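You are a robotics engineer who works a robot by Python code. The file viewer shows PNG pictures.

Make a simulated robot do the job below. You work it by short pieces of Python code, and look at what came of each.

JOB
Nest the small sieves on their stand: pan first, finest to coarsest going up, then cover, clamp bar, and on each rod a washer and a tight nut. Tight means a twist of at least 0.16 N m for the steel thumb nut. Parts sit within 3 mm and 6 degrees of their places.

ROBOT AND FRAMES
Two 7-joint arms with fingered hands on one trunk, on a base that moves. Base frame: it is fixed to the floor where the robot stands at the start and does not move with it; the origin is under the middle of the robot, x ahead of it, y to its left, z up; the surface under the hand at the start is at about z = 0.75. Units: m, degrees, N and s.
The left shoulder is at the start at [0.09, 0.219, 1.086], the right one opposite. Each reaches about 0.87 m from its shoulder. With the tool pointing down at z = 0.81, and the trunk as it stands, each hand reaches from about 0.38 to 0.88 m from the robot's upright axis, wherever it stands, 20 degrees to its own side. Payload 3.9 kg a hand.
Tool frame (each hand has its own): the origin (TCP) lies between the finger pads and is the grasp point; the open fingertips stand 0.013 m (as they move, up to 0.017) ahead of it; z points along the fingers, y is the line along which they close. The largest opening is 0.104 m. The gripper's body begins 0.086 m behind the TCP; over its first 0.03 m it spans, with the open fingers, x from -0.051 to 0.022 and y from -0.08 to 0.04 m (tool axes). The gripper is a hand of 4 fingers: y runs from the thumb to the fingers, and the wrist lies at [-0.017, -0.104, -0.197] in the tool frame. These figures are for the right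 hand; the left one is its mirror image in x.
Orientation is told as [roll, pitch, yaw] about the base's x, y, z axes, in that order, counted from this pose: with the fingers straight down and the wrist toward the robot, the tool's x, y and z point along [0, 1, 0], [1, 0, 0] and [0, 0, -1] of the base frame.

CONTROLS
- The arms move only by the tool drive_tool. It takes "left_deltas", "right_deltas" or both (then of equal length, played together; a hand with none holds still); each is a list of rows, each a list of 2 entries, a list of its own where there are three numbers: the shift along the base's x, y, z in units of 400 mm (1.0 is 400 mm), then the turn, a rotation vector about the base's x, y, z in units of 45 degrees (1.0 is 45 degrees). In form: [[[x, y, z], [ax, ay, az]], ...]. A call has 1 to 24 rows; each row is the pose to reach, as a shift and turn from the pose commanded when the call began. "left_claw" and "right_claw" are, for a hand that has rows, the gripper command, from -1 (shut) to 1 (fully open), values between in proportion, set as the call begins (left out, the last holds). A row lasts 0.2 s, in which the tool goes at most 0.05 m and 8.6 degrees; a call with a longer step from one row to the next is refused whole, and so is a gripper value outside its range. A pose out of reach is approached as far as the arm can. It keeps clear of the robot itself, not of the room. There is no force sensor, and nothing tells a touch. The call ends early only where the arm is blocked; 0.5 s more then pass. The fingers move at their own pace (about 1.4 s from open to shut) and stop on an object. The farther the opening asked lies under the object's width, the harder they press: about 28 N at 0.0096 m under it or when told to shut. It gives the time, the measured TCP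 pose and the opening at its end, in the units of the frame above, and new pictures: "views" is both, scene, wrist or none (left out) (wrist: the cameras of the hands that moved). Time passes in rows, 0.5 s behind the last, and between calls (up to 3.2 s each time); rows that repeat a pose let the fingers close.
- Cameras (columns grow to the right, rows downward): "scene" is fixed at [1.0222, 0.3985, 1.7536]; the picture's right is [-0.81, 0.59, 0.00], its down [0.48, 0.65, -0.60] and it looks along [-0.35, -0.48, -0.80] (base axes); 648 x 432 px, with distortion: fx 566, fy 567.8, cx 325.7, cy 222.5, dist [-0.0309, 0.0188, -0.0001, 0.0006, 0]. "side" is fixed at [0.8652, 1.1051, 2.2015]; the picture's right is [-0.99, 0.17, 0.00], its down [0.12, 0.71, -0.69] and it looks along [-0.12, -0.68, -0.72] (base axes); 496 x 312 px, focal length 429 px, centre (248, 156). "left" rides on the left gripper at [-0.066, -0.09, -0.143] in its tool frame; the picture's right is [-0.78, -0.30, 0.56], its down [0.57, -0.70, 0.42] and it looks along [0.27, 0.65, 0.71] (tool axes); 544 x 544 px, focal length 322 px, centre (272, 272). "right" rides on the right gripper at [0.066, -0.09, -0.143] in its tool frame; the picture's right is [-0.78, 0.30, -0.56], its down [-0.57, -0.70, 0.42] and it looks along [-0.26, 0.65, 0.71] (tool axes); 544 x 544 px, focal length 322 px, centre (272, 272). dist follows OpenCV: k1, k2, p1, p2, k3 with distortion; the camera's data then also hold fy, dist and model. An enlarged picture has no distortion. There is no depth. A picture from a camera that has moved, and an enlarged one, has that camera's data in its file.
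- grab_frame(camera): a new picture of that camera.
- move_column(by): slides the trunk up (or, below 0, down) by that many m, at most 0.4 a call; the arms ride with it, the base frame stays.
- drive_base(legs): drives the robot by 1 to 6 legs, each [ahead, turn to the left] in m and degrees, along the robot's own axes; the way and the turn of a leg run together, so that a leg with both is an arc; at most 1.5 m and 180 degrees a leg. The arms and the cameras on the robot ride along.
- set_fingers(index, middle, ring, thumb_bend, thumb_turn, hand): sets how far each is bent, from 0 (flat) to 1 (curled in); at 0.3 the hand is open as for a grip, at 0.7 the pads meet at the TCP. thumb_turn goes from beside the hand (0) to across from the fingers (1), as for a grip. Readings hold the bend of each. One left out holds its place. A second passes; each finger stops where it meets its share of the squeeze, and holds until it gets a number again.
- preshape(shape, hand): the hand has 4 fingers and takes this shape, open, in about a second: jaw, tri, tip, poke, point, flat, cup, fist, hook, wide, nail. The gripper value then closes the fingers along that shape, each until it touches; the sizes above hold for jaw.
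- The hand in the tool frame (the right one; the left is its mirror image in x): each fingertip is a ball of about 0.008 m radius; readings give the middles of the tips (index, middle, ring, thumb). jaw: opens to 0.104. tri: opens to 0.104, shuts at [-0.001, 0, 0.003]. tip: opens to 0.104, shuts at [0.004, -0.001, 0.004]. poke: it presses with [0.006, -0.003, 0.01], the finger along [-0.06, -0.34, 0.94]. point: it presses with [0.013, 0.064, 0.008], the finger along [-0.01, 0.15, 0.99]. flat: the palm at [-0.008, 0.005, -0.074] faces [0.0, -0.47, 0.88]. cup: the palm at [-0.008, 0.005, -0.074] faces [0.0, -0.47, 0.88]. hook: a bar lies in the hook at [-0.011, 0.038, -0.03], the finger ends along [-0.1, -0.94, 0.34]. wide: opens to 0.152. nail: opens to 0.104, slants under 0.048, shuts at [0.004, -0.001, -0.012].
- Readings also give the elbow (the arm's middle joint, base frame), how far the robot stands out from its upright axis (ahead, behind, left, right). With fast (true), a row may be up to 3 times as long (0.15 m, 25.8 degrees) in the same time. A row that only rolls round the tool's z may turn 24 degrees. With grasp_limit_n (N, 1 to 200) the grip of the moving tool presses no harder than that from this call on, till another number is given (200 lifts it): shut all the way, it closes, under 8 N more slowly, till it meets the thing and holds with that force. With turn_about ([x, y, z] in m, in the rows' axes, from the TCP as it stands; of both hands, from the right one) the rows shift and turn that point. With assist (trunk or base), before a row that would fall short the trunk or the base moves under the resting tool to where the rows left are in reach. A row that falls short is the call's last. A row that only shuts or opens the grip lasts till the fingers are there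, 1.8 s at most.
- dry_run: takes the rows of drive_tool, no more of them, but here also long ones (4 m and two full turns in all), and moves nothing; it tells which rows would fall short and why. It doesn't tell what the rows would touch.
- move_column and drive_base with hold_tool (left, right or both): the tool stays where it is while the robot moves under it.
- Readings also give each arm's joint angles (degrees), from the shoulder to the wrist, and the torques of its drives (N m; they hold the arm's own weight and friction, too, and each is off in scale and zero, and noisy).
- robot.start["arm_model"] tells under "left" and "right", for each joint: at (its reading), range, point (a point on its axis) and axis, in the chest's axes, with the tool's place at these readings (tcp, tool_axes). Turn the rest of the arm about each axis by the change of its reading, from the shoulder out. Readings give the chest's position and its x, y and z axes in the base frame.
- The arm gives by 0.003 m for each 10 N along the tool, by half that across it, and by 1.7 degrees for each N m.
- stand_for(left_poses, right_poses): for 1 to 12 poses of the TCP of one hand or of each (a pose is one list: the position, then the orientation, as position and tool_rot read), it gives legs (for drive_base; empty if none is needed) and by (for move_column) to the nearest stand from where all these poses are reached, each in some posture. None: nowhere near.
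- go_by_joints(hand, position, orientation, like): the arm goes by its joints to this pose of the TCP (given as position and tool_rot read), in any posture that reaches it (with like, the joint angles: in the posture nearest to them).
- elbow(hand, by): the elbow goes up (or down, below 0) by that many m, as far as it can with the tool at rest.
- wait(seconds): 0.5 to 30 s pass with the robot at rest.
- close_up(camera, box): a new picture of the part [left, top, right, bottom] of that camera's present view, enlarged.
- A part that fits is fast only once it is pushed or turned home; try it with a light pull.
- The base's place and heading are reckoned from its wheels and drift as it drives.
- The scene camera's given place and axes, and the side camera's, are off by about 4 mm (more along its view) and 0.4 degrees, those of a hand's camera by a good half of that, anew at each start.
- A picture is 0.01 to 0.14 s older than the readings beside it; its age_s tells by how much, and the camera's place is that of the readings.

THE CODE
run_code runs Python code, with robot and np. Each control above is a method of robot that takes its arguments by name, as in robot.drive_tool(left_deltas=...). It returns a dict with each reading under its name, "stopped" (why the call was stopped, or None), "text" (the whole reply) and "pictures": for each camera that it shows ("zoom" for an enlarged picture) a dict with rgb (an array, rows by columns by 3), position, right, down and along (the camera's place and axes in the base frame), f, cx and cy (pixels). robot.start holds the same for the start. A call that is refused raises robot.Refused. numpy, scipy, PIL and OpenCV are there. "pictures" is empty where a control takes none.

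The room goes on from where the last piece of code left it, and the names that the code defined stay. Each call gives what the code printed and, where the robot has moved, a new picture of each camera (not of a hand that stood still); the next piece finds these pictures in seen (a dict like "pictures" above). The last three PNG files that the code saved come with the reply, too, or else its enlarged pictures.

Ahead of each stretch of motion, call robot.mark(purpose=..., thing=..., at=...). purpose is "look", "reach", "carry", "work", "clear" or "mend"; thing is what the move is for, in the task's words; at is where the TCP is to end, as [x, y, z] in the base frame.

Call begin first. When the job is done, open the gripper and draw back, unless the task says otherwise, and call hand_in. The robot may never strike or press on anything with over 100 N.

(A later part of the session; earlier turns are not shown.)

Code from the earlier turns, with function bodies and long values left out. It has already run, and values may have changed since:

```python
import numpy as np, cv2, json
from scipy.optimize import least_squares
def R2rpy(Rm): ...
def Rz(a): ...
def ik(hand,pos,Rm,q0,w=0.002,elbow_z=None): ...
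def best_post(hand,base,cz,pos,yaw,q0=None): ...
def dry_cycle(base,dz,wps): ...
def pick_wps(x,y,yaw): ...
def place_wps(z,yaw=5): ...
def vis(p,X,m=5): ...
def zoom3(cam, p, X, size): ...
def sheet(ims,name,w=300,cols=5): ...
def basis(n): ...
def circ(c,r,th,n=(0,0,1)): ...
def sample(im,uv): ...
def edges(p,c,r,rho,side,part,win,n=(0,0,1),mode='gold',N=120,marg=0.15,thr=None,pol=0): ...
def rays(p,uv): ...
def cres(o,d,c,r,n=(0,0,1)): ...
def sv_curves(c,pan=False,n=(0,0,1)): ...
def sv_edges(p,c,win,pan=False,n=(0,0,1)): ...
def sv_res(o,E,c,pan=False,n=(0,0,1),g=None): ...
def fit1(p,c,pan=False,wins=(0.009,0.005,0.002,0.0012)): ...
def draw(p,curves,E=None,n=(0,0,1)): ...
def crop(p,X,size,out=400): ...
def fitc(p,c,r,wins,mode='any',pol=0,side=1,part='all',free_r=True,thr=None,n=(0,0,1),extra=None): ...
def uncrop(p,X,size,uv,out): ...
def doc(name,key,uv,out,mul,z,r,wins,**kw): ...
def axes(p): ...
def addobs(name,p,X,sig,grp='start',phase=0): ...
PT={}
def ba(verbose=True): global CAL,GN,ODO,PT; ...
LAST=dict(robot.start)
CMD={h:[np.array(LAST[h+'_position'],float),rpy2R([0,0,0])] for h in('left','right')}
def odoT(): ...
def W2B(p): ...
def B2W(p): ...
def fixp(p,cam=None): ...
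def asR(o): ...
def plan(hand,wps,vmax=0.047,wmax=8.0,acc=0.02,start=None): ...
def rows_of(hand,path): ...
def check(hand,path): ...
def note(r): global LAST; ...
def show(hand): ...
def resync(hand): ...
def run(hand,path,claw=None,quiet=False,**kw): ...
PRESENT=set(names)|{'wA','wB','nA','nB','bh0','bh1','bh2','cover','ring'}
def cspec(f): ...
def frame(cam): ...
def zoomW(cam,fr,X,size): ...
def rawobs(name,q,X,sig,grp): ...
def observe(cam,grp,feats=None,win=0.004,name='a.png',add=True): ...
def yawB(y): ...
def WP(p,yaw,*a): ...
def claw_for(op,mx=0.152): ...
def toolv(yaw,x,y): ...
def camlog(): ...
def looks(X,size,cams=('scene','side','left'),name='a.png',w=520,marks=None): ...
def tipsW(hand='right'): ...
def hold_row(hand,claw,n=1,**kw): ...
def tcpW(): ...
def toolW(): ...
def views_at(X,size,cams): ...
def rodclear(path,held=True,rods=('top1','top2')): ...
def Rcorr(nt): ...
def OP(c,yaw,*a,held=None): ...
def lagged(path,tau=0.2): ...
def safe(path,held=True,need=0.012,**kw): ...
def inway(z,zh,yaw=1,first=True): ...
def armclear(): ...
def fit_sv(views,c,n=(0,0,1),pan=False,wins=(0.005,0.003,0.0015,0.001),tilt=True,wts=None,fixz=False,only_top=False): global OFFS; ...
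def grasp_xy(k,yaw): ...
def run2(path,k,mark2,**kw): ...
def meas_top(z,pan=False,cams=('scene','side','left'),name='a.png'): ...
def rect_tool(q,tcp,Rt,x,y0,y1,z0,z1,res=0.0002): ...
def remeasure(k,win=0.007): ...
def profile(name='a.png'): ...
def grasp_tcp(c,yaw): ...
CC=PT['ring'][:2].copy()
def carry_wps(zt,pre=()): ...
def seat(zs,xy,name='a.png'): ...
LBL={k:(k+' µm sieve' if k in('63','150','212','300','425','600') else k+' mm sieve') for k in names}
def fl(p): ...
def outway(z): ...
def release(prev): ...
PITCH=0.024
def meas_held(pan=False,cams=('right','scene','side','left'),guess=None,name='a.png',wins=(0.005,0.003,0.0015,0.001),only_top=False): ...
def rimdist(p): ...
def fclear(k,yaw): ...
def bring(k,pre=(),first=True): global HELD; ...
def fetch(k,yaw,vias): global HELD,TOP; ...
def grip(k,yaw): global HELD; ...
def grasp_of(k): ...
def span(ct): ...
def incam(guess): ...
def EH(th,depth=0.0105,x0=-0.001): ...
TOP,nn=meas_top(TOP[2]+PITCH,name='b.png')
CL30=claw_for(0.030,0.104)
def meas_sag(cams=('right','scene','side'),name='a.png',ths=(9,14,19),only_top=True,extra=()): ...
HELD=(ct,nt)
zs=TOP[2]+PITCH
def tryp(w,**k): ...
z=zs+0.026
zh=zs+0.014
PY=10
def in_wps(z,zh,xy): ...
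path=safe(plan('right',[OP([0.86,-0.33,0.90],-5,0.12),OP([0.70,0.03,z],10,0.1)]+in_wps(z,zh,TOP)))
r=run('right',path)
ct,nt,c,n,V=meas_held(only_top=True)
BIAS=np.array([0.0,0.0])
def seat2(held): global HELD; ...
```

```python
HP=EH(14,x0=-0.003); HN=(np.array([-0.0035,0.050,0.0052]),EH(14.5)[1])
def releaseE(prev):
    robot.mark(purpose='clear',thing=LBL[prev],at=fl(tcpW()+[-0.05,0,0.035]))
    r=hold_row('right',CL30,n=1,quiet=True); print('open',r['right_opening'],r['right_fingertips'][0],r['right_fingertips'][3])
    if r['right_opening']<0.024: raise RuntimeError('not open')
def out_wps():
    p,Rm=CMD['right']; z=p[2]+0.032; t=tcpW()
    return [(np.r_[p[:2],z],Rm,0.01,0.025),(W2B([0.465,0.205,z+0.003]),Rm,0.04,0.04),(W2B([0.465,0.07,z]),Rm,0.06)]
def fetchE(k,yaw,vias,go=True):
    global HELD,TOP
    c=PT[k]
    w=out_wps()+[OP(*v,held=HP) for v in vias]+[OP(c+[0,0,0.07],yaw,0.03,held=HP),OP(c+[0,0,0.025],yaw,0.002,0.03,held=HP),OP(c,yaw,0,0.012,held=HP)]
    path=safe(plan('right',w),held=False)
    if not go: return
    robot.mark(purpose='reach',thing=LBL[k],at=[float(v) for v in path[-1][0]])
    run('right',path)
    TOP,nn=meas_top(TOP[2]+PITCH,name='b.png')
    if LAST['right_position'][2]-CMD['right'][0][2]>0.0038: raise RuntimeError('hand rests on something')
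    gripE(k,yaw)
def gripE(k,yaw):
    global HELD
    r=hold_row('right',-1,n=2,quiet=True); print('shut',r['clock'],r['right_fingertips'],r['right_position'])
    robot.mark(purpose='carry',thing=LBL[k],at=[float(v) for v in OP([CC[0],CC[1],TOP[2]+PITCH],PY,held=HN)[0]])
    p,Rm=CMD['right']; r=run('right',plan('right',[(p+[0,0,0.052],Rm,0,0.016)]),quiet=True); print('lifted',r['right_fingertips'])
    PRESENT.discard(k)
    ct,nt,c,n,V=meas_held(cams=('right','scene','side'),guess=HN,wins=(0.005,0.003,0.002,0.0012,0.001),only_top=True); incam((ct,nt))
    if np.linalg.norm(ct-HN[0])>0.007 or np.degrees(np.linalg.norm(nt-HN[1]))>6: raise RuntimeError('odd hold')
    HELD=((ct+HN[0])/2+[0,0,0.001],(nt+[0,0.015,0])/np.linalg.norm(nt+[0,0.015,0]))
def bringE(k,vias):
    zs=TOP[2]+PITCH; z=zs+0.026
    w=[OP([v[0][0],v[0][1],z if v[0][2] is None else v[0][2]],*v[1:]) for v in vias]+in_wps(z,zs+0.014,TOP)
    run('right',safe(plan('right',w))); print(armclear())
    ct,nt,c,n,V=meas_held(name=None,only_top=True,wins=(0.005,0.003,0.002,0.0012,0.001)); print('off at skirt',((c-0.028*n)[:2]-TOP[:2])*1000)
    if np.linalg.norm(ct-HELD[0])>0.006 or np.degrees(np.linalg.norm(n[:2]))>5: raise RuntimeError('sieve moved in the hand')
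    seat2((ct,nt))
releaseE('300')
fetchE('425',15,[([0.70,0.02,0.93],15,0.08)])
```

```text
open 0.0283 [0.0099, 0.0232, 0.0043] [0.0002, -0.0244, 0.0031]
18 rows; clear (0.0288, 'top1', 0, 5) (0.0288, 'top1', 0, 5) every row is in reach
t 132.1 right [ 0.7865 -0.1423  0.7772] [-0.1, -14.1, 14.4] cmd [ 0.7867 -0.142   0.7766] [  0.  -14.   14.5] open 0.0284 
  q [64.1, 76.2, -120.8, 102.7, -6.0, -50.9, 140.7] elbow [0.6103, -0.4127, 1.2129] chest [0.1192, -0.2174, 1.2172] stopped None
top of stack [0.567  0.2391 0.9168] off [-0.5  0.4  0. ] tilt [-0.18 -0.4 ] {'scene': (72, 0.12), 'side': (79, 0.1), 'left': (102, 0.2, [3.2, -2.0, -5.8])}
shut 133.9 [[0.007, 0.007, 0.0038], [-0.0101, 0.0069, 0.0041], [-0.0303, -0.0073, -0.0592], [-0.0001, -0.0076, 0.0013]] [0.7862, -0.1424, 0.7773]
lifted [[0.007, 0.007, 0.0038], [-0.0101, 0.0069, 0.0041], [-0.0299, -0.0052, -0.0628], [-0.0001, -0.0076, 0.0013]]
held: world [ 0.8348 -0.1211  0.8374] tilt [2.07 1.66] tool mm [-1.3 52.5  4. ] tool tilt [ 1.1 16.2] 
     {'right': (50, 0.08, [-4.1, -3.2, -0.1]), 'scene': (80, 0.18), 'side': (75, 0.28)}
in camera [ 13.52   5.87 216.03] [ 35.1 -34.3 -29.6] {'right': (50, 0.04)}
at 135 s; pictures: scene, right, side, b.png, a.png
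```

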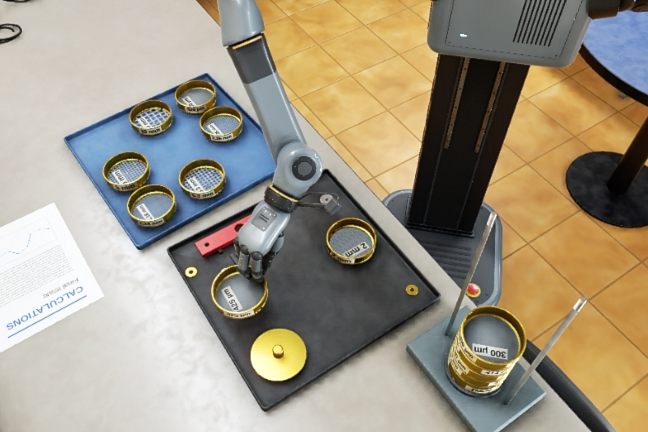

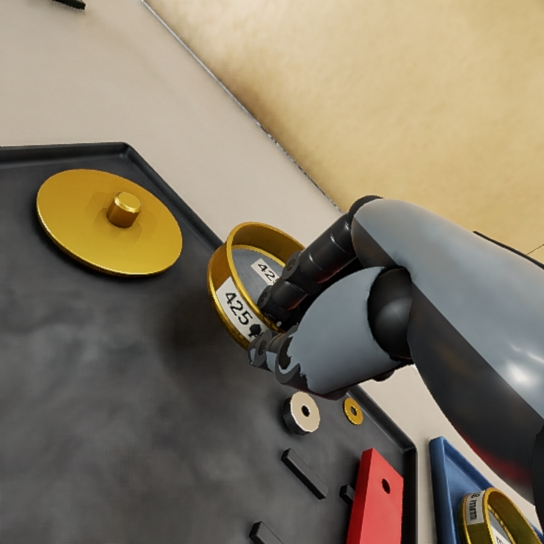

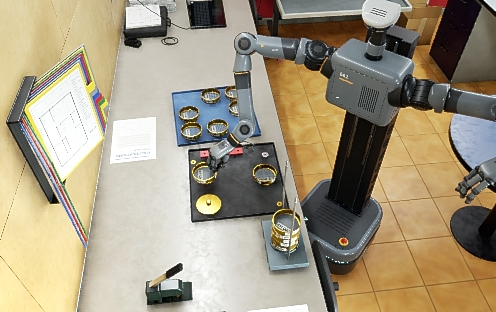

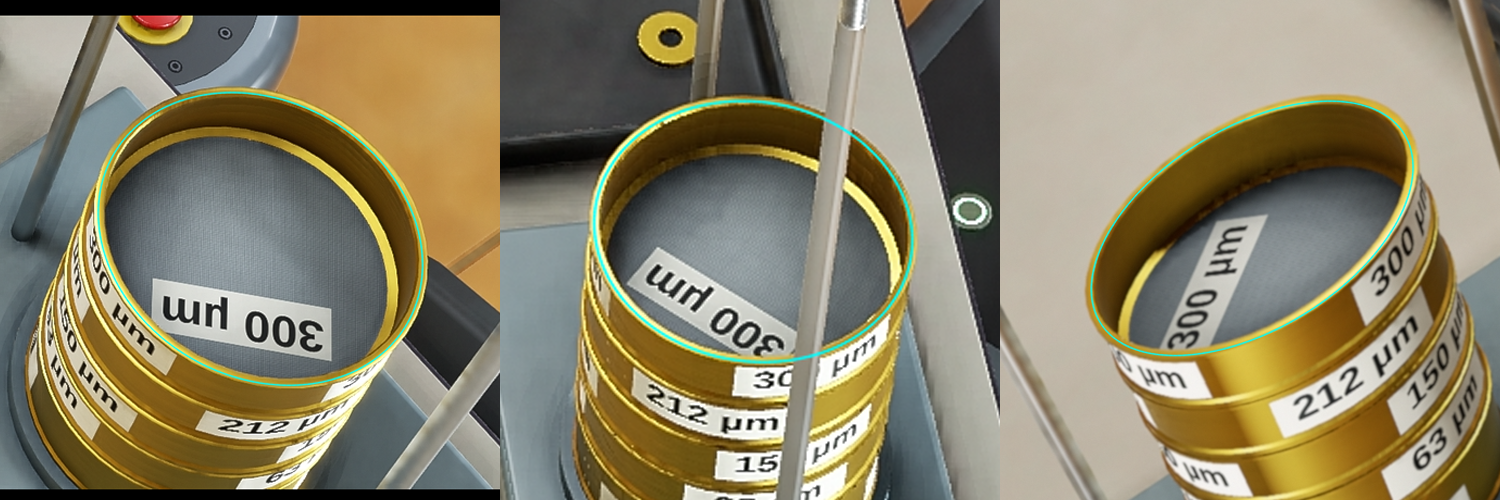

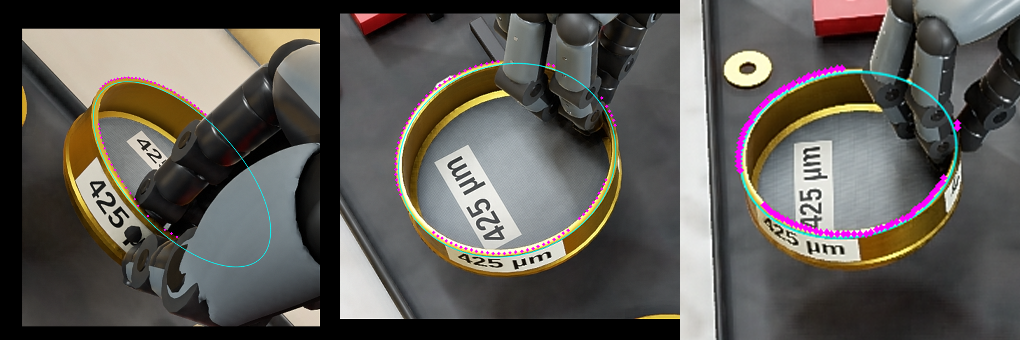

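```python
def fit_sv(views,c,n=(0,0,1),pan=False,wins=(0.005,0.003,0.0015,0.001),tilt=True,wts=None,fixz=False,only_top=False):
    c=np.array(c,float); n=np.array(n,float)/n[2]; wts=wts or {'scene':1,'side':0.7,'left':0.5,'right':1.2}
    ks=list(views); multi=len(ks)>1; hs=[k for k in ks if k in('left','right')] if multi else []; off={k:np.zeros(3) for k in ks}; dR=np.zeros(len(ks)); m=5+3*len(hs)
    def rv(k,ER,cc,nn,d): return sv_res(views[k]['position'],ER[k],cc,pan,nn)-d
    for w in wins:
        EE={k:[e for e in sv_edges(q,c+off[k],w,pan,n) if not(only_top and e[0]=='bot')] for k,q in views.items()}
        ER={k:[(a,b,rays(views[k],e)) for a,b,e in EE[k]] for k in ks}
        z0=c[2]
        def f(x):
            nn=(x[3]*20,x[4]*20,1); of=lambda k:x[5+3*hs.index(k):8+3*hs.index(k)] if k in hs else 0
            r=np.concatenate([rv(k,ER,x[:3]+of(k),nn,x[m+i])*1000*wts[k] for i,k in enumerate(ks)])
            r=np.sign(r)*0.25*np.sqrt(2*(np.sqrt(1+(r/0.25)**2)-1))
            return np.concatenate([r,x[3:5]*(100 if tilt else 1e6),[(x[2]-z0)*(1e6 if fixz else 1)],x[5:m]*250,x[m:]*np.array([(4000 if k=='right' else 1000) if multi else 1e6 for k in ks])])
        s=least_squares(f,np.concatenate([c,n[:2]/20]+[off[k] for k in hs]+[dR]),x_scale=0.001,xtol=1e-10,ftol=1e-9)
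        c=s.x[:3].copy(); n=np.array([s.x[3]*20,s.x[4]*20,1]); dR=s.x[m:].copy()
        for i,k in enumerate(hs): off[k]=s.x[5+3*i:8+3*i].copy()
    info={k:(sum(len(e[2]) for e in EE[k]),round(float(np.median(np.abs(rv(k,ER,c+off[k],n,dR[i]))))*1000,2) if sum(len(e[2]) for e in EE[k]) else None)+((np.round(off[k]*1000,1).tolist(),) if k in hs else ()) for i,k in enumerate(ks)}
    global OFFS; OFFS=off
    return c,n/np.linalg.norm(n),EE,info
ct,nt,c,n,V=meas_held(cams=('right','scene','side'),guess=HN,wins=(0.005,0.003,0.002,0.0012,0.001),only_top=True,name=None)
t,_=meas_top(TOP[2],name=None)
```

```text
held: world [ 0.8347 -0.1211  0.8374] tilt [1.94 1.91] tool mm [-1.3 52.5  4. ] tool tilt [ 1.3 16.1] 
     {'right': (50, 0.11, [-2.6, -3.0, -0.9]), 'scene': (79, 0.22), 'side': (77, 0.3)}
top of stack [0.5671 0.2391 0.9167] off [-0.5  0.4 -0. ] tilt [0.01 0.03] {'scene': (71, 0.04), 'side': (79, 0.07), 'left': (100, 0.08, [-1.5, -0.8, -2.1])}
at 135 s; pictures: 624_zoom.png, 625_zoom.png, 627_zoom.png
```

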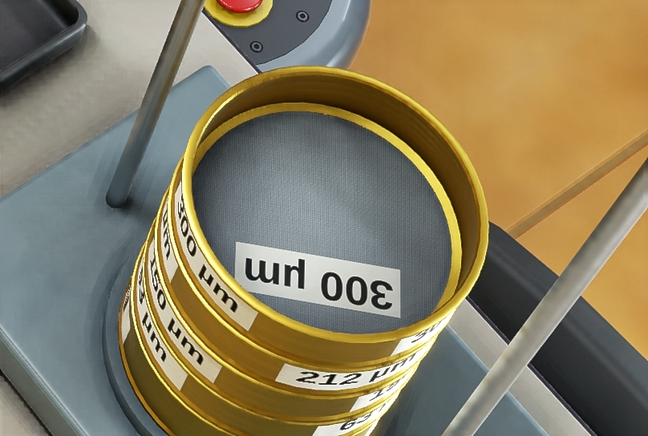

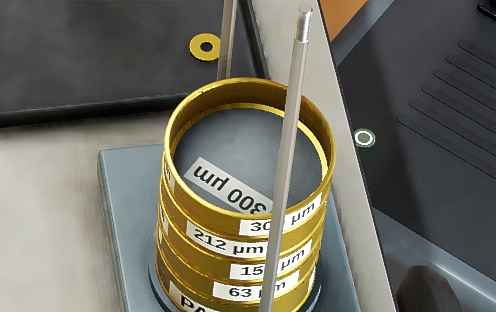

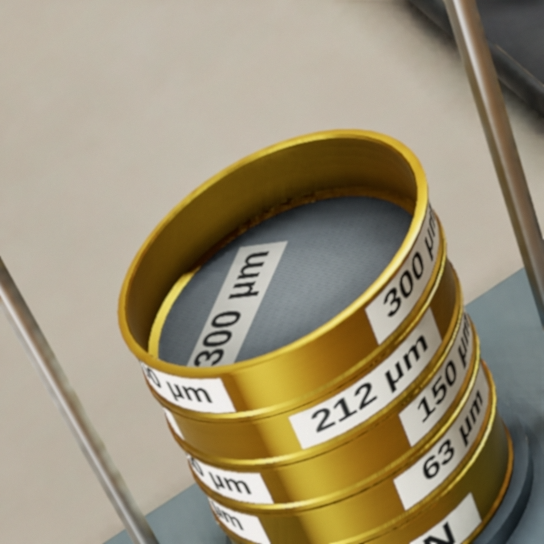

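```python
bringE('425',[([0.70,0.03,None],10,0.1)])
releaseE('425')
fetchE('600',-40,[([0.70,0.02,0.96],10,0.1),([0.83,-0.33,0.90],-10,0.15)])
```

```text
19 rows; clear (0.0213, 'top2', 18, 15) (0.0175, 'top1', 18, 15) every row is in reach
t 139.5 right [0.5229 0.2253 0.9453] [0.9, -17.3, 9.2] cmd [0.5227 0.2265 0.945 ] [  1.1 -17.2   9.3] open 0.0 
  q [96.8, 16.3, -107.1, 91.6, 53.1, -91.3, 136.7] elbow [0.5194, -0.0976, 1.2579] chest [0.1208, -0.2159, 1.2198] stopped None
[np.float64(0.162), np.float64(0.245)]
held: world [0.5679 0.237  0.9529] tilt [-1.3  -0.84] tool mm [-4.6 51.1  7.5] tool tilt [ 0.5 15.6] 
     {'right': (54, 0.08, [0.5, -1.3, 0.2]), 'scene': (64, 0.03), 'side': (55, 0.09), 'left': (47, 0.04, [0.0, -0.3, -0.0])}
off at skirt [ 1.4478 -1.6748]
4 rows; clear (0.0203, 'top1', 0, 15) (0.0202, 'top1', 0, 15) every row is in reach
held: world [0.5674 0.2396 0.9415] tilt [ 0.08 -0.32] tool mm [-3.7 51.4  6.5] tool tilt [ 0.1 15.7] 
     {'right': (53, 0.08, [0.5, -0.9, 0.1]), 'scene': (66, 0.05), 'side': (56, 0.1), 'left': (45, 0.03, [-0.5, -0.2, -0.7])}
seated, from axis mm [-0.2  0.9  0.7] read-cmd z 0.0
open 0.0283 [0.0094, 0.0225, 0.0045] [-0.0002, -0.0237, 0.0031]
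30 rows; clear (0.028, 'top1', 0, 5) (0.028, 'top1', 0, 5) every row is in reach
t 152.0 right [ 0.5756 -0.6854  0.7766] [0.1, -13.9, -40.3] cmd [ 0.5754 -0.6852  0.7765] [  0.  -14.  -40.5] open 0.0285 
  q [-57.6, 3.2, 32.7, 109.7, -11.8, -32.5, 66.4] elbow [0.1381, -0.4958, 1.0443] chest [0.1202, -0.2154, 1.2177] stopped None
top of stack [0.5669 0.2396 0.9407] off [-0.7  0.9 -0.1] tilt [-0.04  0.05] {'scene': (65, 0.03), 'side': (71, 0.06), 'left': (100, 0.05, [0.4, 0.2, 0.0])}
shut 153.8 [[0.0073, 0.0075, 0.0042], [-0.0109, 0.0075, 0.0038], [-0.03, -0.0068, -0.0594], [-0.0009, -0.0084, 0.0025]] [0.5754, -0.6854, 0.7767]
lifted [[0.0073, 0.0075, 0.0042], [-0.0109, 0.0075, 0.0038], [-0.0304, -0.0047, -0.0636], [-0.0009, -0.0084, 0.0025]]
held: world [ 0.6147 -0.7131  0.8357] tilt [ 1.91 -0.35] tool mm [-3.  50.5  5.2] tool tilt [ 1.  15.5] 
     {'right': (48, 0.09, [0.8, -2.5, -0.9]), 'scene': (85, 0.09), 'side': (81, 0.09)}
in camera [ 13.32   5.39 212.73] [ 34.8 -34.9 -29.3] {'right': (48, 0.03)}
at 155 s; pictures: scene, right, side, c.png, b.png, a.png
```

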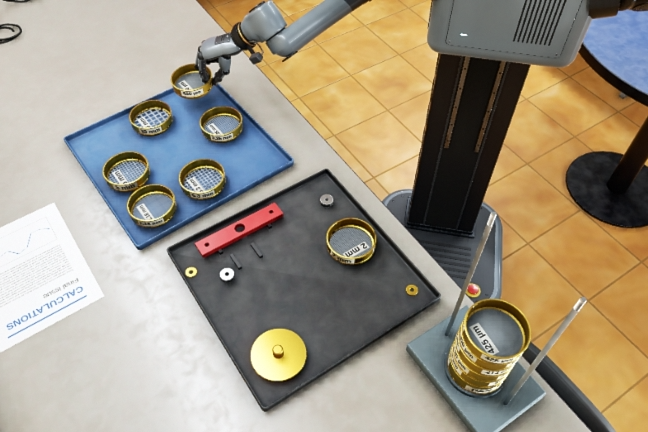

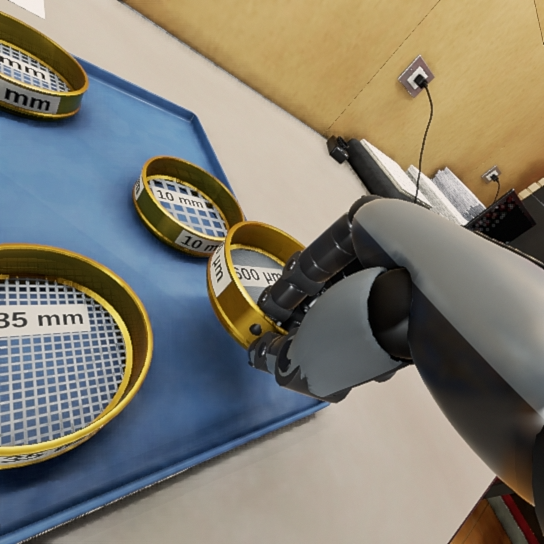

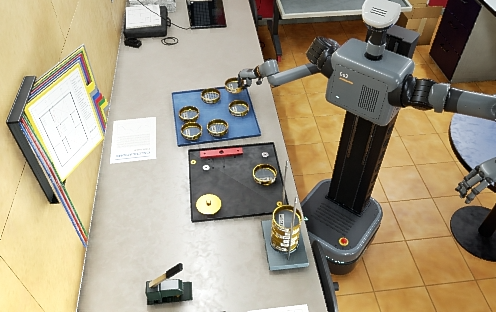

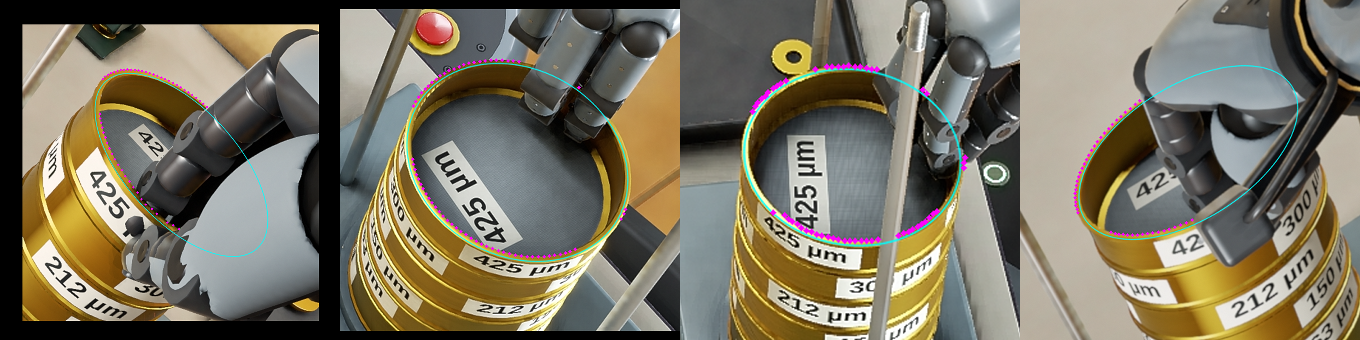

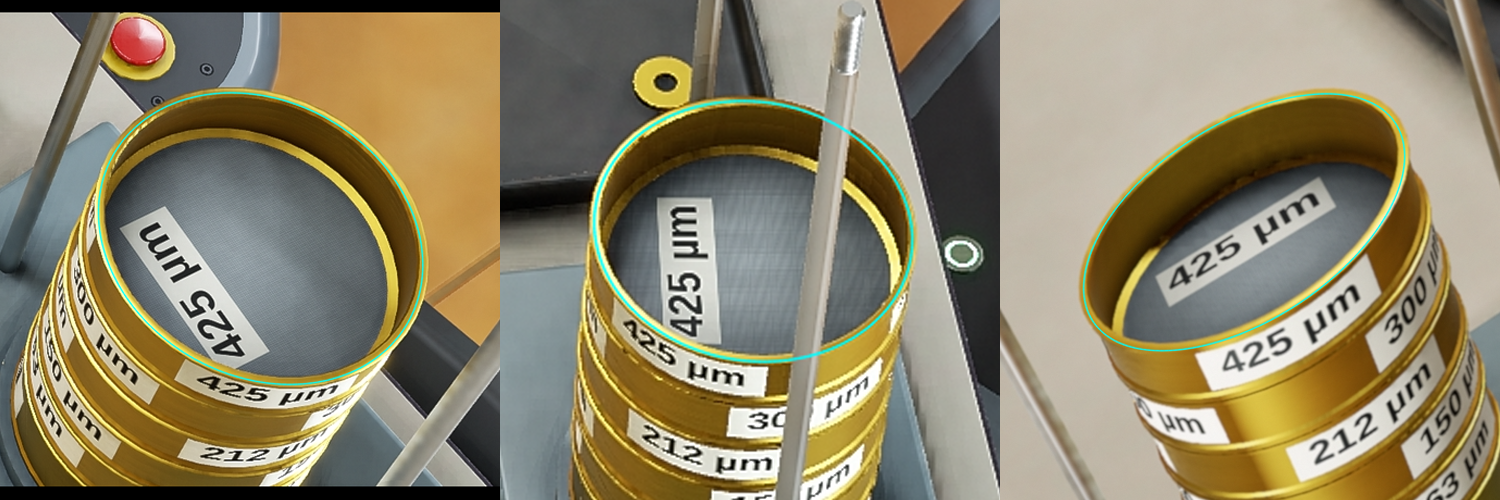

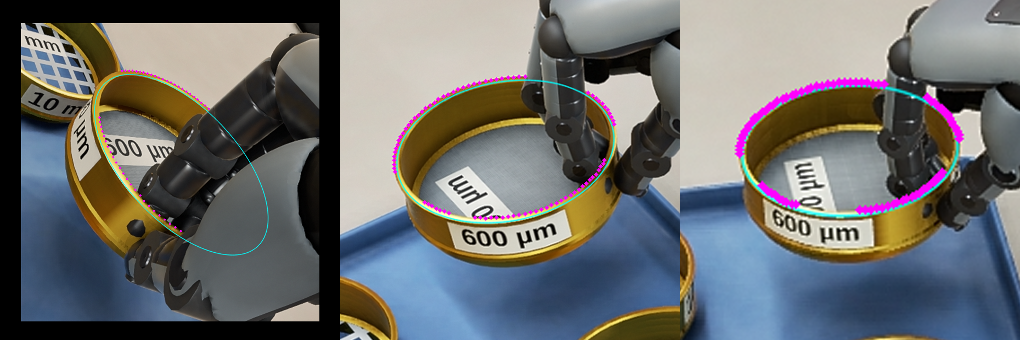

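```python
HP=EH(15,x0=-0.003); HN=(np.array([-0.0038,0.051,0.0065]),EH(15.6)[1]); BIAS=np.array([0.0003,-0.0004])
def gripE(k,yaw):
    global HELD
    r=hold_row('right',-1,n=2,quiet=True); print('shut',r['clock'],r['right_fingertips'],r['right_position'])
    robot.mark(purpose='carry',thing=LBL[k],at=[float(v) for v in OP([CC[0],CC[1],TOP[2]+PITCH],PY,held=HN)[0]])
    p,Rm=CMD['right']; r=run('right',plan('right',[(p+[0,0,0.052],Rm,0,0.016)]),quiet=True); print('lifted',r['right_fingertips'])
    PRESENT.discard(k)
    ct,nt,c,n,V=meas_held(cams=('right','scene','side'),guess=HN,wins=(0.005,0.003,0.002,0.0012,0.001),only_top=True)
    if np.linalg.norm(ct-HN[0])>0.007 or np.degrees(np.linalg.norm(nt-HN[1]))>6: raise RuntimeError('odd hold')
    m=(nt+HN[1]); HELD=((ct+2*HN[0])/3,m/np.linalg.norm(m))
HELD=HN
bringE('600',[([0.83,-0.33,0.92],-10,0.15),([0.70,0.03,None],10,0.1)])
releaseE('600')
fetchE('1.18',-30,[([0.70,0.02,0.98],10,0.1),([0.84,-0.25,0.91],-10,0.12)])
```

```text
30 rows; clear (0.0208, 'top2', 29, 15) (0.0176, 'top1', 29, 15) right hand would fall short: row 12, 13, 14 (row 12: the arm would meet the robot's body; short by 0.055 m and 0.0 degrees; another posture of the arm reaches the last pose; with assist the robot looks for a place from which the rows are in reach)
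Traceback (most recent call last):
  File "code66", line 13, in <module>
    bringE('600',[([0.83,-0.33,0.92],-10,0.15),([0.70,0.03,None],10,0.1)])
    ~~~~~~^^^^^^^^^^^^^^^^^^^^^^^^^^^^^^^^^^^^^^^^^^^^^^^^^^^^^^^^^^^^^^^^
  File "code63", line 33, in bringE
    run('right',safe(plan('right',w))); print(armclear())
                ~~~~^^^^^^^^^^^^^^^^^
  File "code30", line 10, in safe
    if min(a[0],b[0])<need or not c.startswith('every'): raise RuntimeError('path not safe')
                                                         ^^^^^^^^^^^^^^^^^^^^^^^^^^^^^^^^^^^
RuntimeError: path not safe
at 155 s; pictures: scene, side
```

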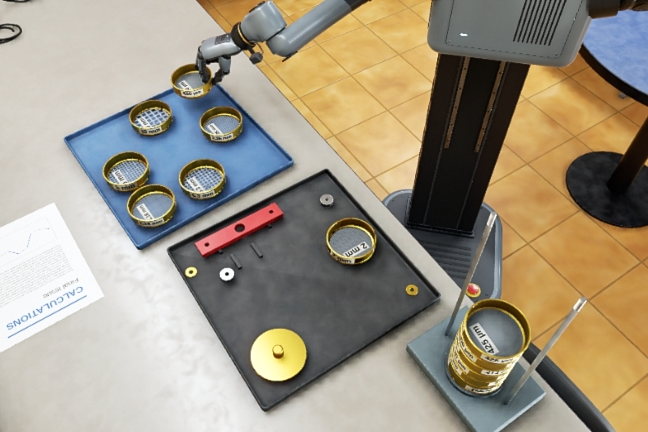

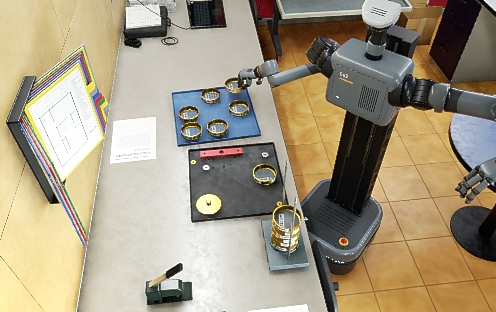

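```python
zs=TOP[2]+PITCH; z=zs+0.026; zh=zs+0.014
for py,a,b,cc,d in [(15,(0.83,-0.33,-10),(0.70,0.03,20),(0.475,0.085,25),(0.472,0.222,22)),(18,(0.83,-0.33,5),(0.72,0.04,40),(0.478,0.085,38),(0.474,0.218,28)),(10,(0.83,-0.33,-20),(0.70,0.03,-5),(0.475,0.085,0),(0.472,0.228,5)),(18,(0.80,-0.30,25),(0.66,0.04,50),(0.478,0.085,45),(0.474,0.218,30))]:
    tryp([OP([a[0],a[1],0.92],a[2],0.15),OP([b[0],b[1],z],b[2],0.1),OP([cc[0],cc[1],z],cc[2],0.06),OP([d[0],d[1],z],d[2],0.05,0.036),OP([TOP[0],TOP[1],z],py,0.012,0.03),OP([TOP[0],TOP[1],zh],py,0,0.015)])
```

```text
30 (0.0205, 'top1', 28, 15) (0.0157, 'top1', 28, 15) every row is in reach
30 (0.0197, 'top1', 28, 15) (0.0143, 'top1', 28, 15) every row is in reach
30 (0.0208, 'top2', 29, 15) (0.0167, 'top1', 28, 15) right hand would fall short: row 11, 12, 13, 14 (row 11: the arm would meet the robot's body; short by 0.049 m and 1.0 degrees; another posture of the
28 (0.0196, 'top1', 26, 15) (0.014, 'top1', 26, 15) every row is in reach
at 155 s; pictures: scene, side
```

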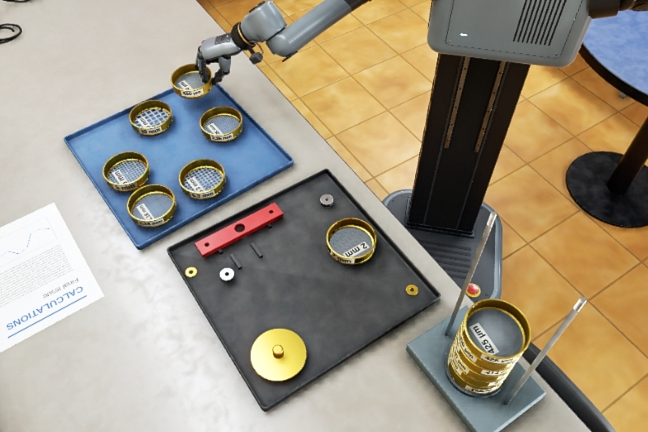

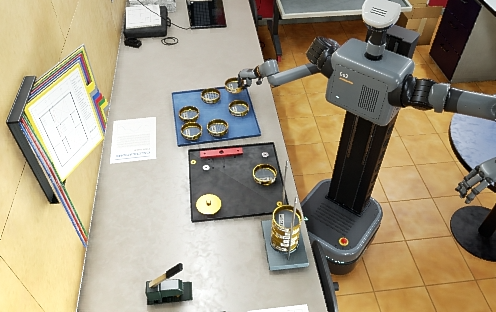

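```python
PY=15
def in_wps(z,zh,xy):
    return [OP([0.475,0.085,z],28,0.06),OP([0.472,0.225,z],23,0.05,0.036),OP([xy[0],xy[1],z],PY,0.012,0.03),OP([xy[0],xy[1],zh],PY,0,0.015)]
def out_wps():
    p,Rm=CMD['right']; z=p[2]+0.032
    return [(np.r_[p[:2],z],Rm,0.01,0.025),(W2B([0.465,0.195,z+0.003]),Rz(6)@Rm,0.04,0.04),(W2B([0.465,0.07,z]),Rz(12)@Rm,0.06)]
bringE('600',[([0.83,-0.33,0.92],-10,0.15),([0.70,0.03,None],22,0.1)])
releaseE('600')
fetchE('1.18',-30,[([0.70,0.02,0.98],20,0.1),([0.84,-0.25,0.91],-10,0.12)])
```

```text
30 rows; clear (0.0208, 'top2', 29, 15) (0.0166, 'top1', 28, 15) every row is in reach
t 162.4 right [0.5237 0.222  0.9706] [0.0, -15.8, 14.3] cmd [0.5226 0.2239 0.9712] [ -0.  -15.6  14.5] open 0.0 
  q [44.8, -0.4, -53.2, 83.3, -17.4, -104.5, 82.5] elbow [0.447, -0.1518, 1.022] chest [0.1199, -0.2151, 1.2172] stopped None
[np.float64(0.183), np.float64(0.244)]
held: world [0.5672 0.2398 0.9784] tilt [0.61 0.19] tool mm [-3.6 51.3  6.8] tool tilt [ 0. 16.] 
     {'right': (48, 0.08, [0.9, -0.8, 0.3]), 'scene': (55, 0.03), 'side': (58, 0.06), 'left': (53, 0.03, [-0.1, -0.3, -0.0])}
off at skirt [0.0007 0.176 ]
4 rows; clear (0.0207, 'top2', 0, 15) (0.0206, 'top2', 0, 15) every row is in reach
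held: world [0.5674 0.239  0.965 ] tilt [-0.04 -0.2 ] tool mm [-2.8 51.2  6.2] tool tilt [-0.2 15.9] 
     {'right': (44, 0.08, [1.0, -1.5, -0.3]), 'scene': (57, 0.03), 'side': (52, 0.11), 'left': (53, 0.03, [-0.1, -0.4, -0.1])}
seated, from axis mm [-0.2  0.3  0.3] read-cmd z 1.3
open 0.0322 [0.0088, 0.0227, 0.0039] [0.0004, -0.0241, 0.0016]
24 rows; clear (0.0234, 'top1', 0, 5) (0.0234, 'top1', 0, 5) every row is in reach
t 170.2 right [ 0.8233 -0.4347  0.777 ] [-0.1, -15.0, -30.3] cmd [ 0.8242 -0.4343  0.7764] [  0.  -15.  -30.5] open 0.0323 
  q [-22.8, 41.6, 1.0, 95.2, -13.5, -62.3, 90.6] elbow [0.3849, -0.5315, 1.0141] chest [0.1202, -0.2154, 1.2181] stopped None
top of stack [0.5675 0.2387 0.9646] off [-0.1  0.1 -0.1] tilt [-0.07  0.02] {'scene': (56, 0.04), 'side': (73, 0.09), 'left': (100, 0.07, [0.3, 0.2, 0.1])}
shut 172.7 [[0.0078, 0.0063, 0.0038], [-0.0111, 0.0047, 0.0043], [-0.0297, -0.0069, -0.0593], [0.0005, -0.0091, 0.002]] [0.8232, -0.4348, 0.7772]
lifted [[0.0073, 0.0076, 0.0038], [-0.0111, 0.0047, 0.0043], [-0.0296, -0.0047, -0.0641], [-0.0003, -0.0064, 0.0013]]
held: world [ 0.8638 -0.458   0.8242] tilt [ 1.65 -3.6 ] tool mm [-8.8 47.5 17.1] tool tilt [-2.3 17.9] 
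     {'right': (28, 0.12, [0.5, -0.6, 1.8]), 'scene': (31, 0.11), 'side': (54, 0.14)}
Traceback (most recent call last):
  File "code68", line 10, in <module>
    fetchE('1.18',-30,[([0.70,0.02,0.98],20,0.1),([0.84,-0.25,0.91],-10,0.12)])
    ~~~~~~^^^^^^^^^^^^^^^^^^^^^^^^^^^^^^^^^^^^^^^^^^^^^^^^^^^^^^^^^^^^^^^^^^^^^
  File "code63", line 20, in fetchE
    gripE(k,yaw)
    ~~~~~^^^^^^^
  File "code66", line 10, in gripE
    if np.linalg.norm(ct-HN[0])>0.007 or np.degrees(np.linalg.norm(nt-HN[1]))>6: raise RuntimeError('odd hold')
                                                                                 ^^^^^^^^^^^^^^^^^^^^^^^^^^^^^^
RuntimeError: odd hold
at 174 s; pictures: scene, right, side, c.png, b.png, a.png
```

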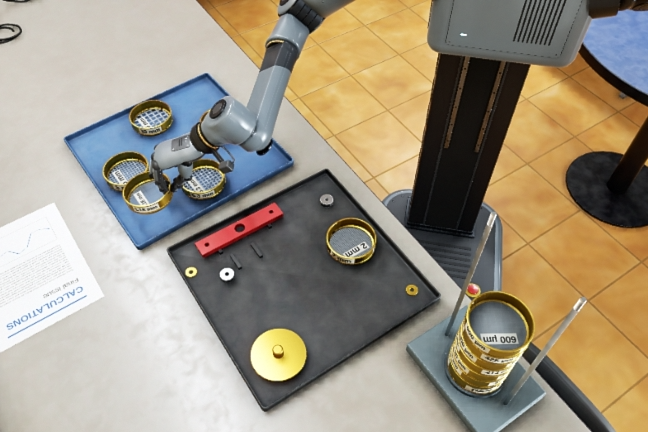

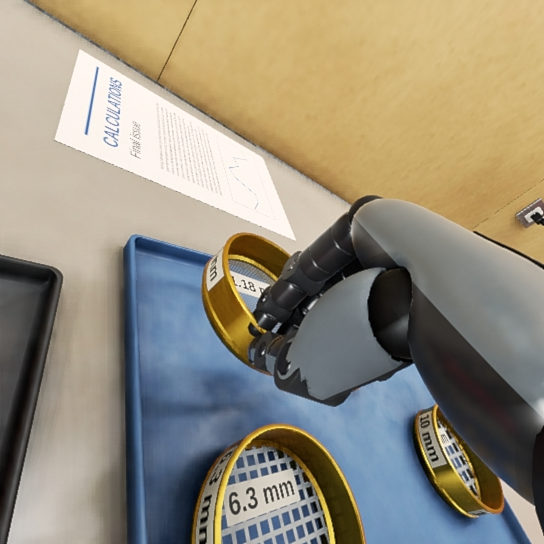

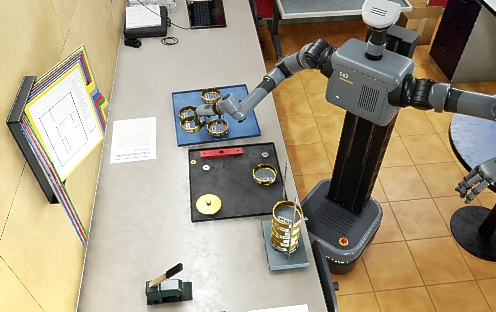

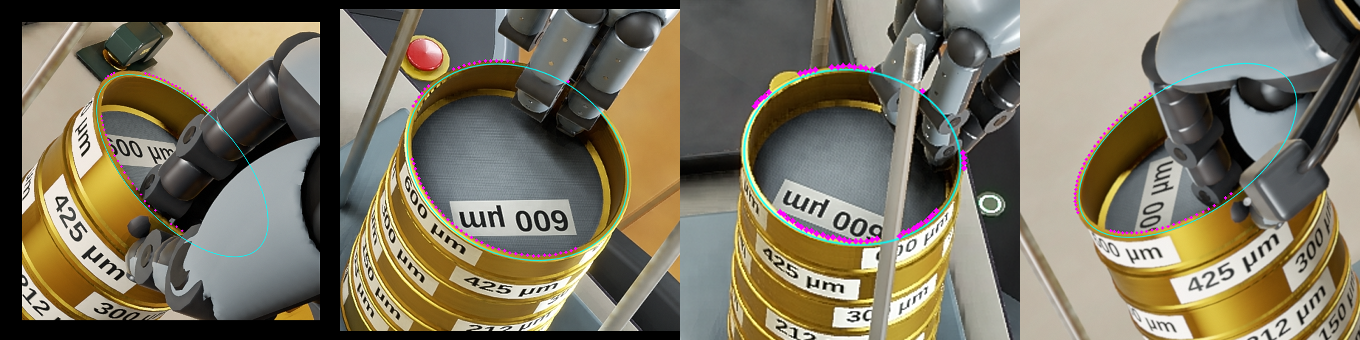

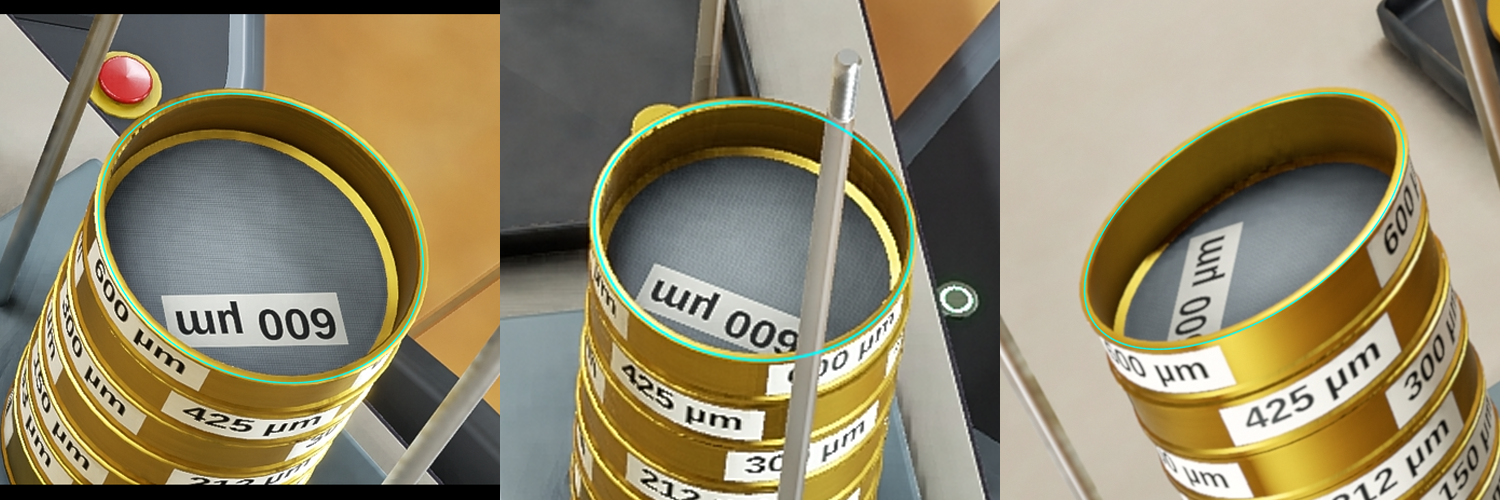

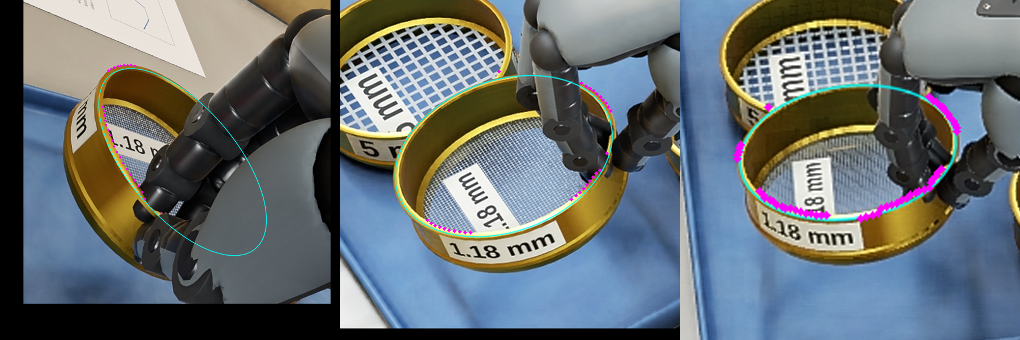

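```python
ct,nt,c,n,V=meas_held(cams=('right','scene','side'),guess=(np.array([-0.0088,0.0475,0.0171]),np.array([-0.04,0.307,-0.95])),wins=(0.003,0.002,0.0012,0.001),only_top=False,name='b.png')
looks(tcpW()+[0,0,-0.005],0.03,cams=('scene','right'),marks=tipsW(),name='c.png')
HELD=(ct,nt)
robot.mark(purpose='mend',thing='1.18 mm sieve, slipped in the pinch',at=[float(v) for v in OP(PT['1.18'],-30)[0]])
path=plan('right',[OP(PT['1.18']+[0,0,0.006],-30,0.003,0.012),OP(PT['1.18'],-30,0,0.005)]); print(check('right',path))
r=run('right',path); print(r['right_fingertips'])
ct,nt,c,n,V=meas_held(cams=('right','scene','side'),wins=(0.005,0.003,0.002,0.0012,0.001),only_top=False)
```

```text
held: world [ 0.8635 -0.4543  0.8258] tilt [ 1.24 -3.1 ] tool mm [-5.8 45.9 15. ] tool tilt [-2.1 17.3] 
     {'right': (62, 0.37, [-1.5, -1.7, 0.2]), 'scene': (122, 0.28), 'side': (126, 0.47)}
every row is in reach
t 175.4 right [ 0.8277 -0.4337  0.7843] [-2.1, -17.5, -30.3] cmd [ 0.8276 -0.4327  0.7837] [ -2.2 -17.6 -30.2] open 0.0 
  q [-21.7, 42.3, -0.3, 95.0, -16.0, -64.9, 91.4] elbow [0.3934, -0.5299, 1.0118] chest [0.1209, -0.2165, 1.2172] stopped None
[[0.0073, 0.0076, 0.0038], [-0.0111, 0.0047, 0.0043], [-0.0296, -0.0047, -0.0641], [-0.0003, -0.0064, 0.0013]]
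held: world [ 0.8688 -0.4518  0.7862] tilt [ 0.54 -1.02] tool mm [-3.8 47.9 12.8] tool tilt [-2.7 18.3] 
     {'right': (72, 0.28, [-7.5, 0.1, 2.3]), 'scene': (99, 0.37), 'side': (104, 0.23)}
at 175 s; pictures: scene, right, side, b.png, c.png, a.png
```

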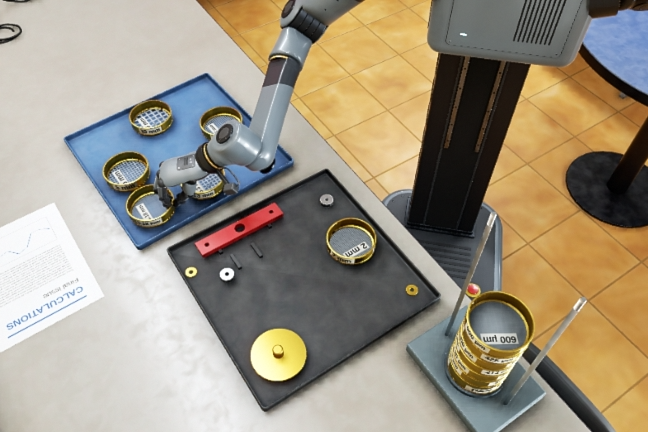

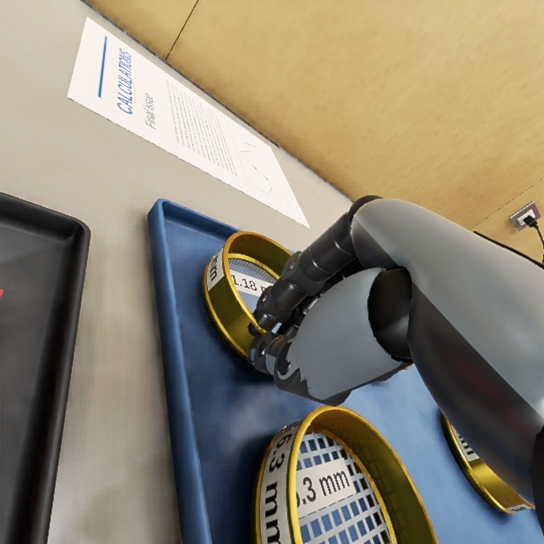

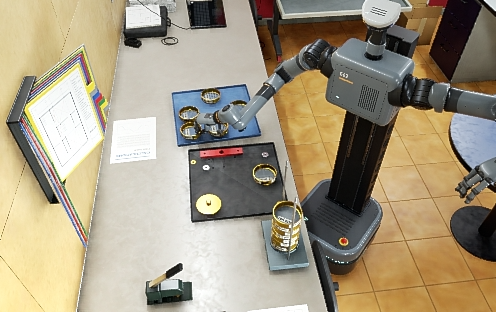

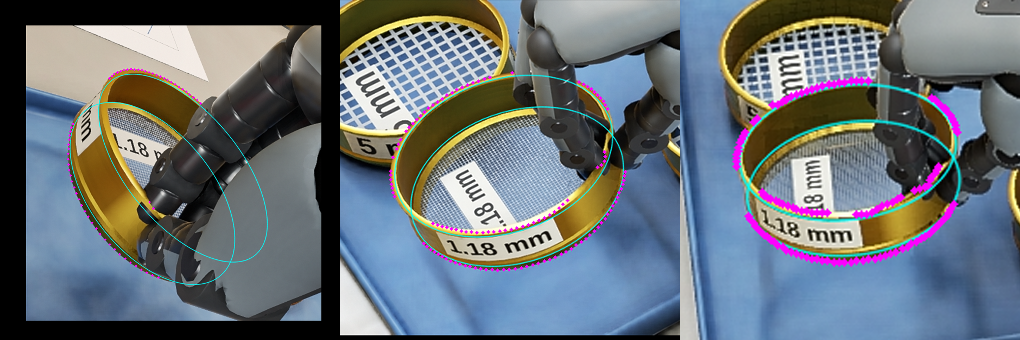

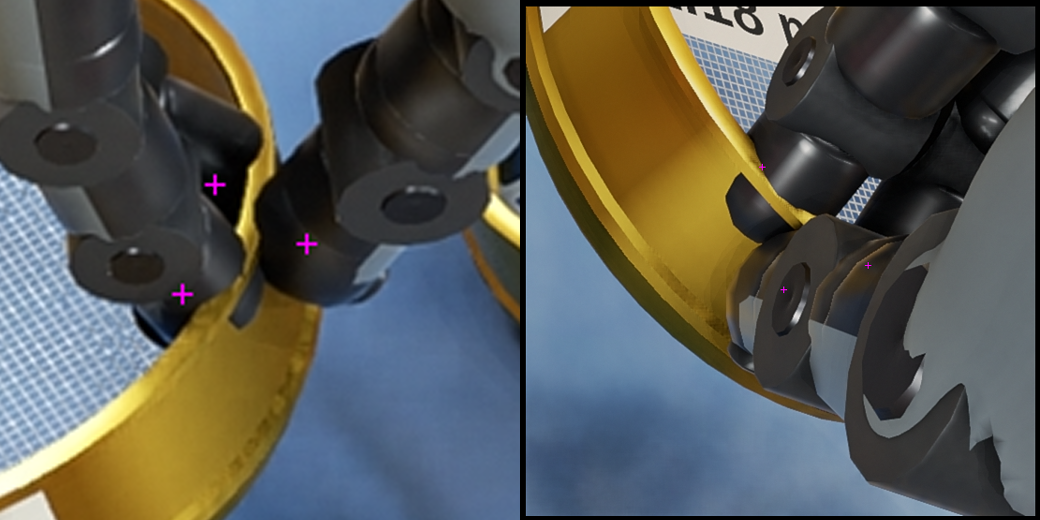

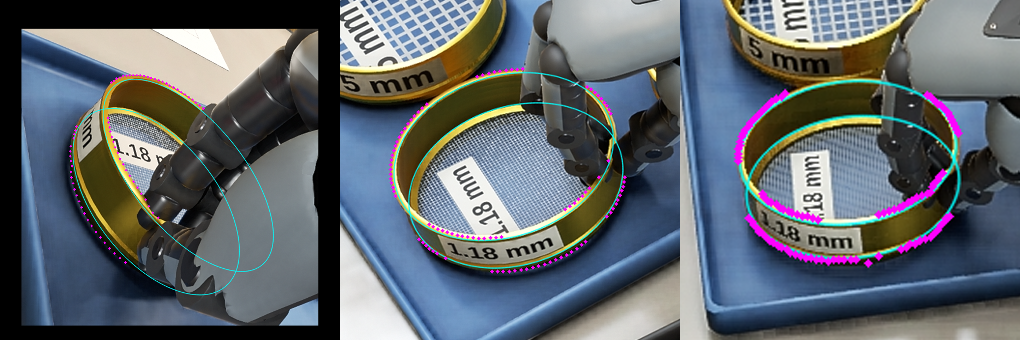

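```python
r=hold_row('right',CL30,n=1,quiet=True); print(r['right_opening'])
P118=remeasure('1.18',0.006)
path=plan('right',[OP(P118,-30,0,0.008,held=HP)]); r=run('right',path,quiet=True); print(r['right_position'],CMD['right'][0])
r=hold_row('right',-1,n=3,quiet=True); print('shut',r['clock'],r['right_fingertips'],r['right_position'])
ct,nt,c,n,V=meas_held(cams=('right','scene','side'),guess=HP,wins=(0.004,0.002,0.0012,0.001),only_top=True,name='b.png'); incam((ct,nt))
robot.mark(purpose='carry',thing=LBL['1.18'],at=[float(v) for v in OP([CC[0],CC[1],TOP[2]+PITCH],PY,held=HN)[0]])
p,Rm=CMD['right']; r=run('right',plan('right',[(p+[0,0,0.02],Rm,0,0.006)]),quiet=True); print('lifted',r['clock'],r['right_fingertips'])
ct,nt,c,n,V=meas_held(cams=('right','scene','side'),guess=HN,wins=(0.005,0.003,0.002,0.0012,0.001),only_top=True); incam((ct,nt))
```

```text
0.0295
1.18 [ 0.8683 -0.4539  0.7836] [ 1.5 -0.9  0. ] {'scene': (88, 0.08), 'side': (116, 0.21)}
[0.8246, -0.4362, 0.7779] [ 0.8258 -0.4351  0.7764]
shut 180.1 [[0.0074, 0.0054, 0.0034], [-0.0106, 0.0053, 0.0027], [-0.0299, -0.0058, -0.0614], [0.0, -0.0088, 0.0021]] [0.8261, -0.4342, 0.7776]
held: world [ 0.8656 -0.4541  0.7843] tilt [0.67 0.06] tool mm [-4.5 48.6  4.9] tool tilt [ 0.4 15.4] 
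     {'right': (53, 0.07, [-1.9, -2.0, 0.1]), 'scene': (65, 0.23), 'side': (59, 0.26)}
in camera [ 14.52   8.03 211.73] [ 35.3 -34.5 -29.1] {'right': (52, 0.06)}
lifted 181.3 [[0.0077, 0.0044, 0.0041], [-0.0106, 0.0053, 0.0027], [-0.0302, -0.0052, -0.0646], [0.0, -0.0088, 0.0021]]
held: world [ 0.8663 -0.4535  0.8029] tilt [ 2.66 -0.07] tool mm [-3.7 48.5  6.4] tool tilt [ 1.3 17.1] 
     {'right': (54, 0.1, [-1.0, -3.1, 0.3]), 'scene': (55, 0.26), 'side': (69, 0.37)}
in camera [ 12.49   8.33 217.3 ] [ 35.1 -35.5 -28.1] {'right': (53, 0.05)}
at 181 s; pictures: scene, right, side, b.png, a.png
```

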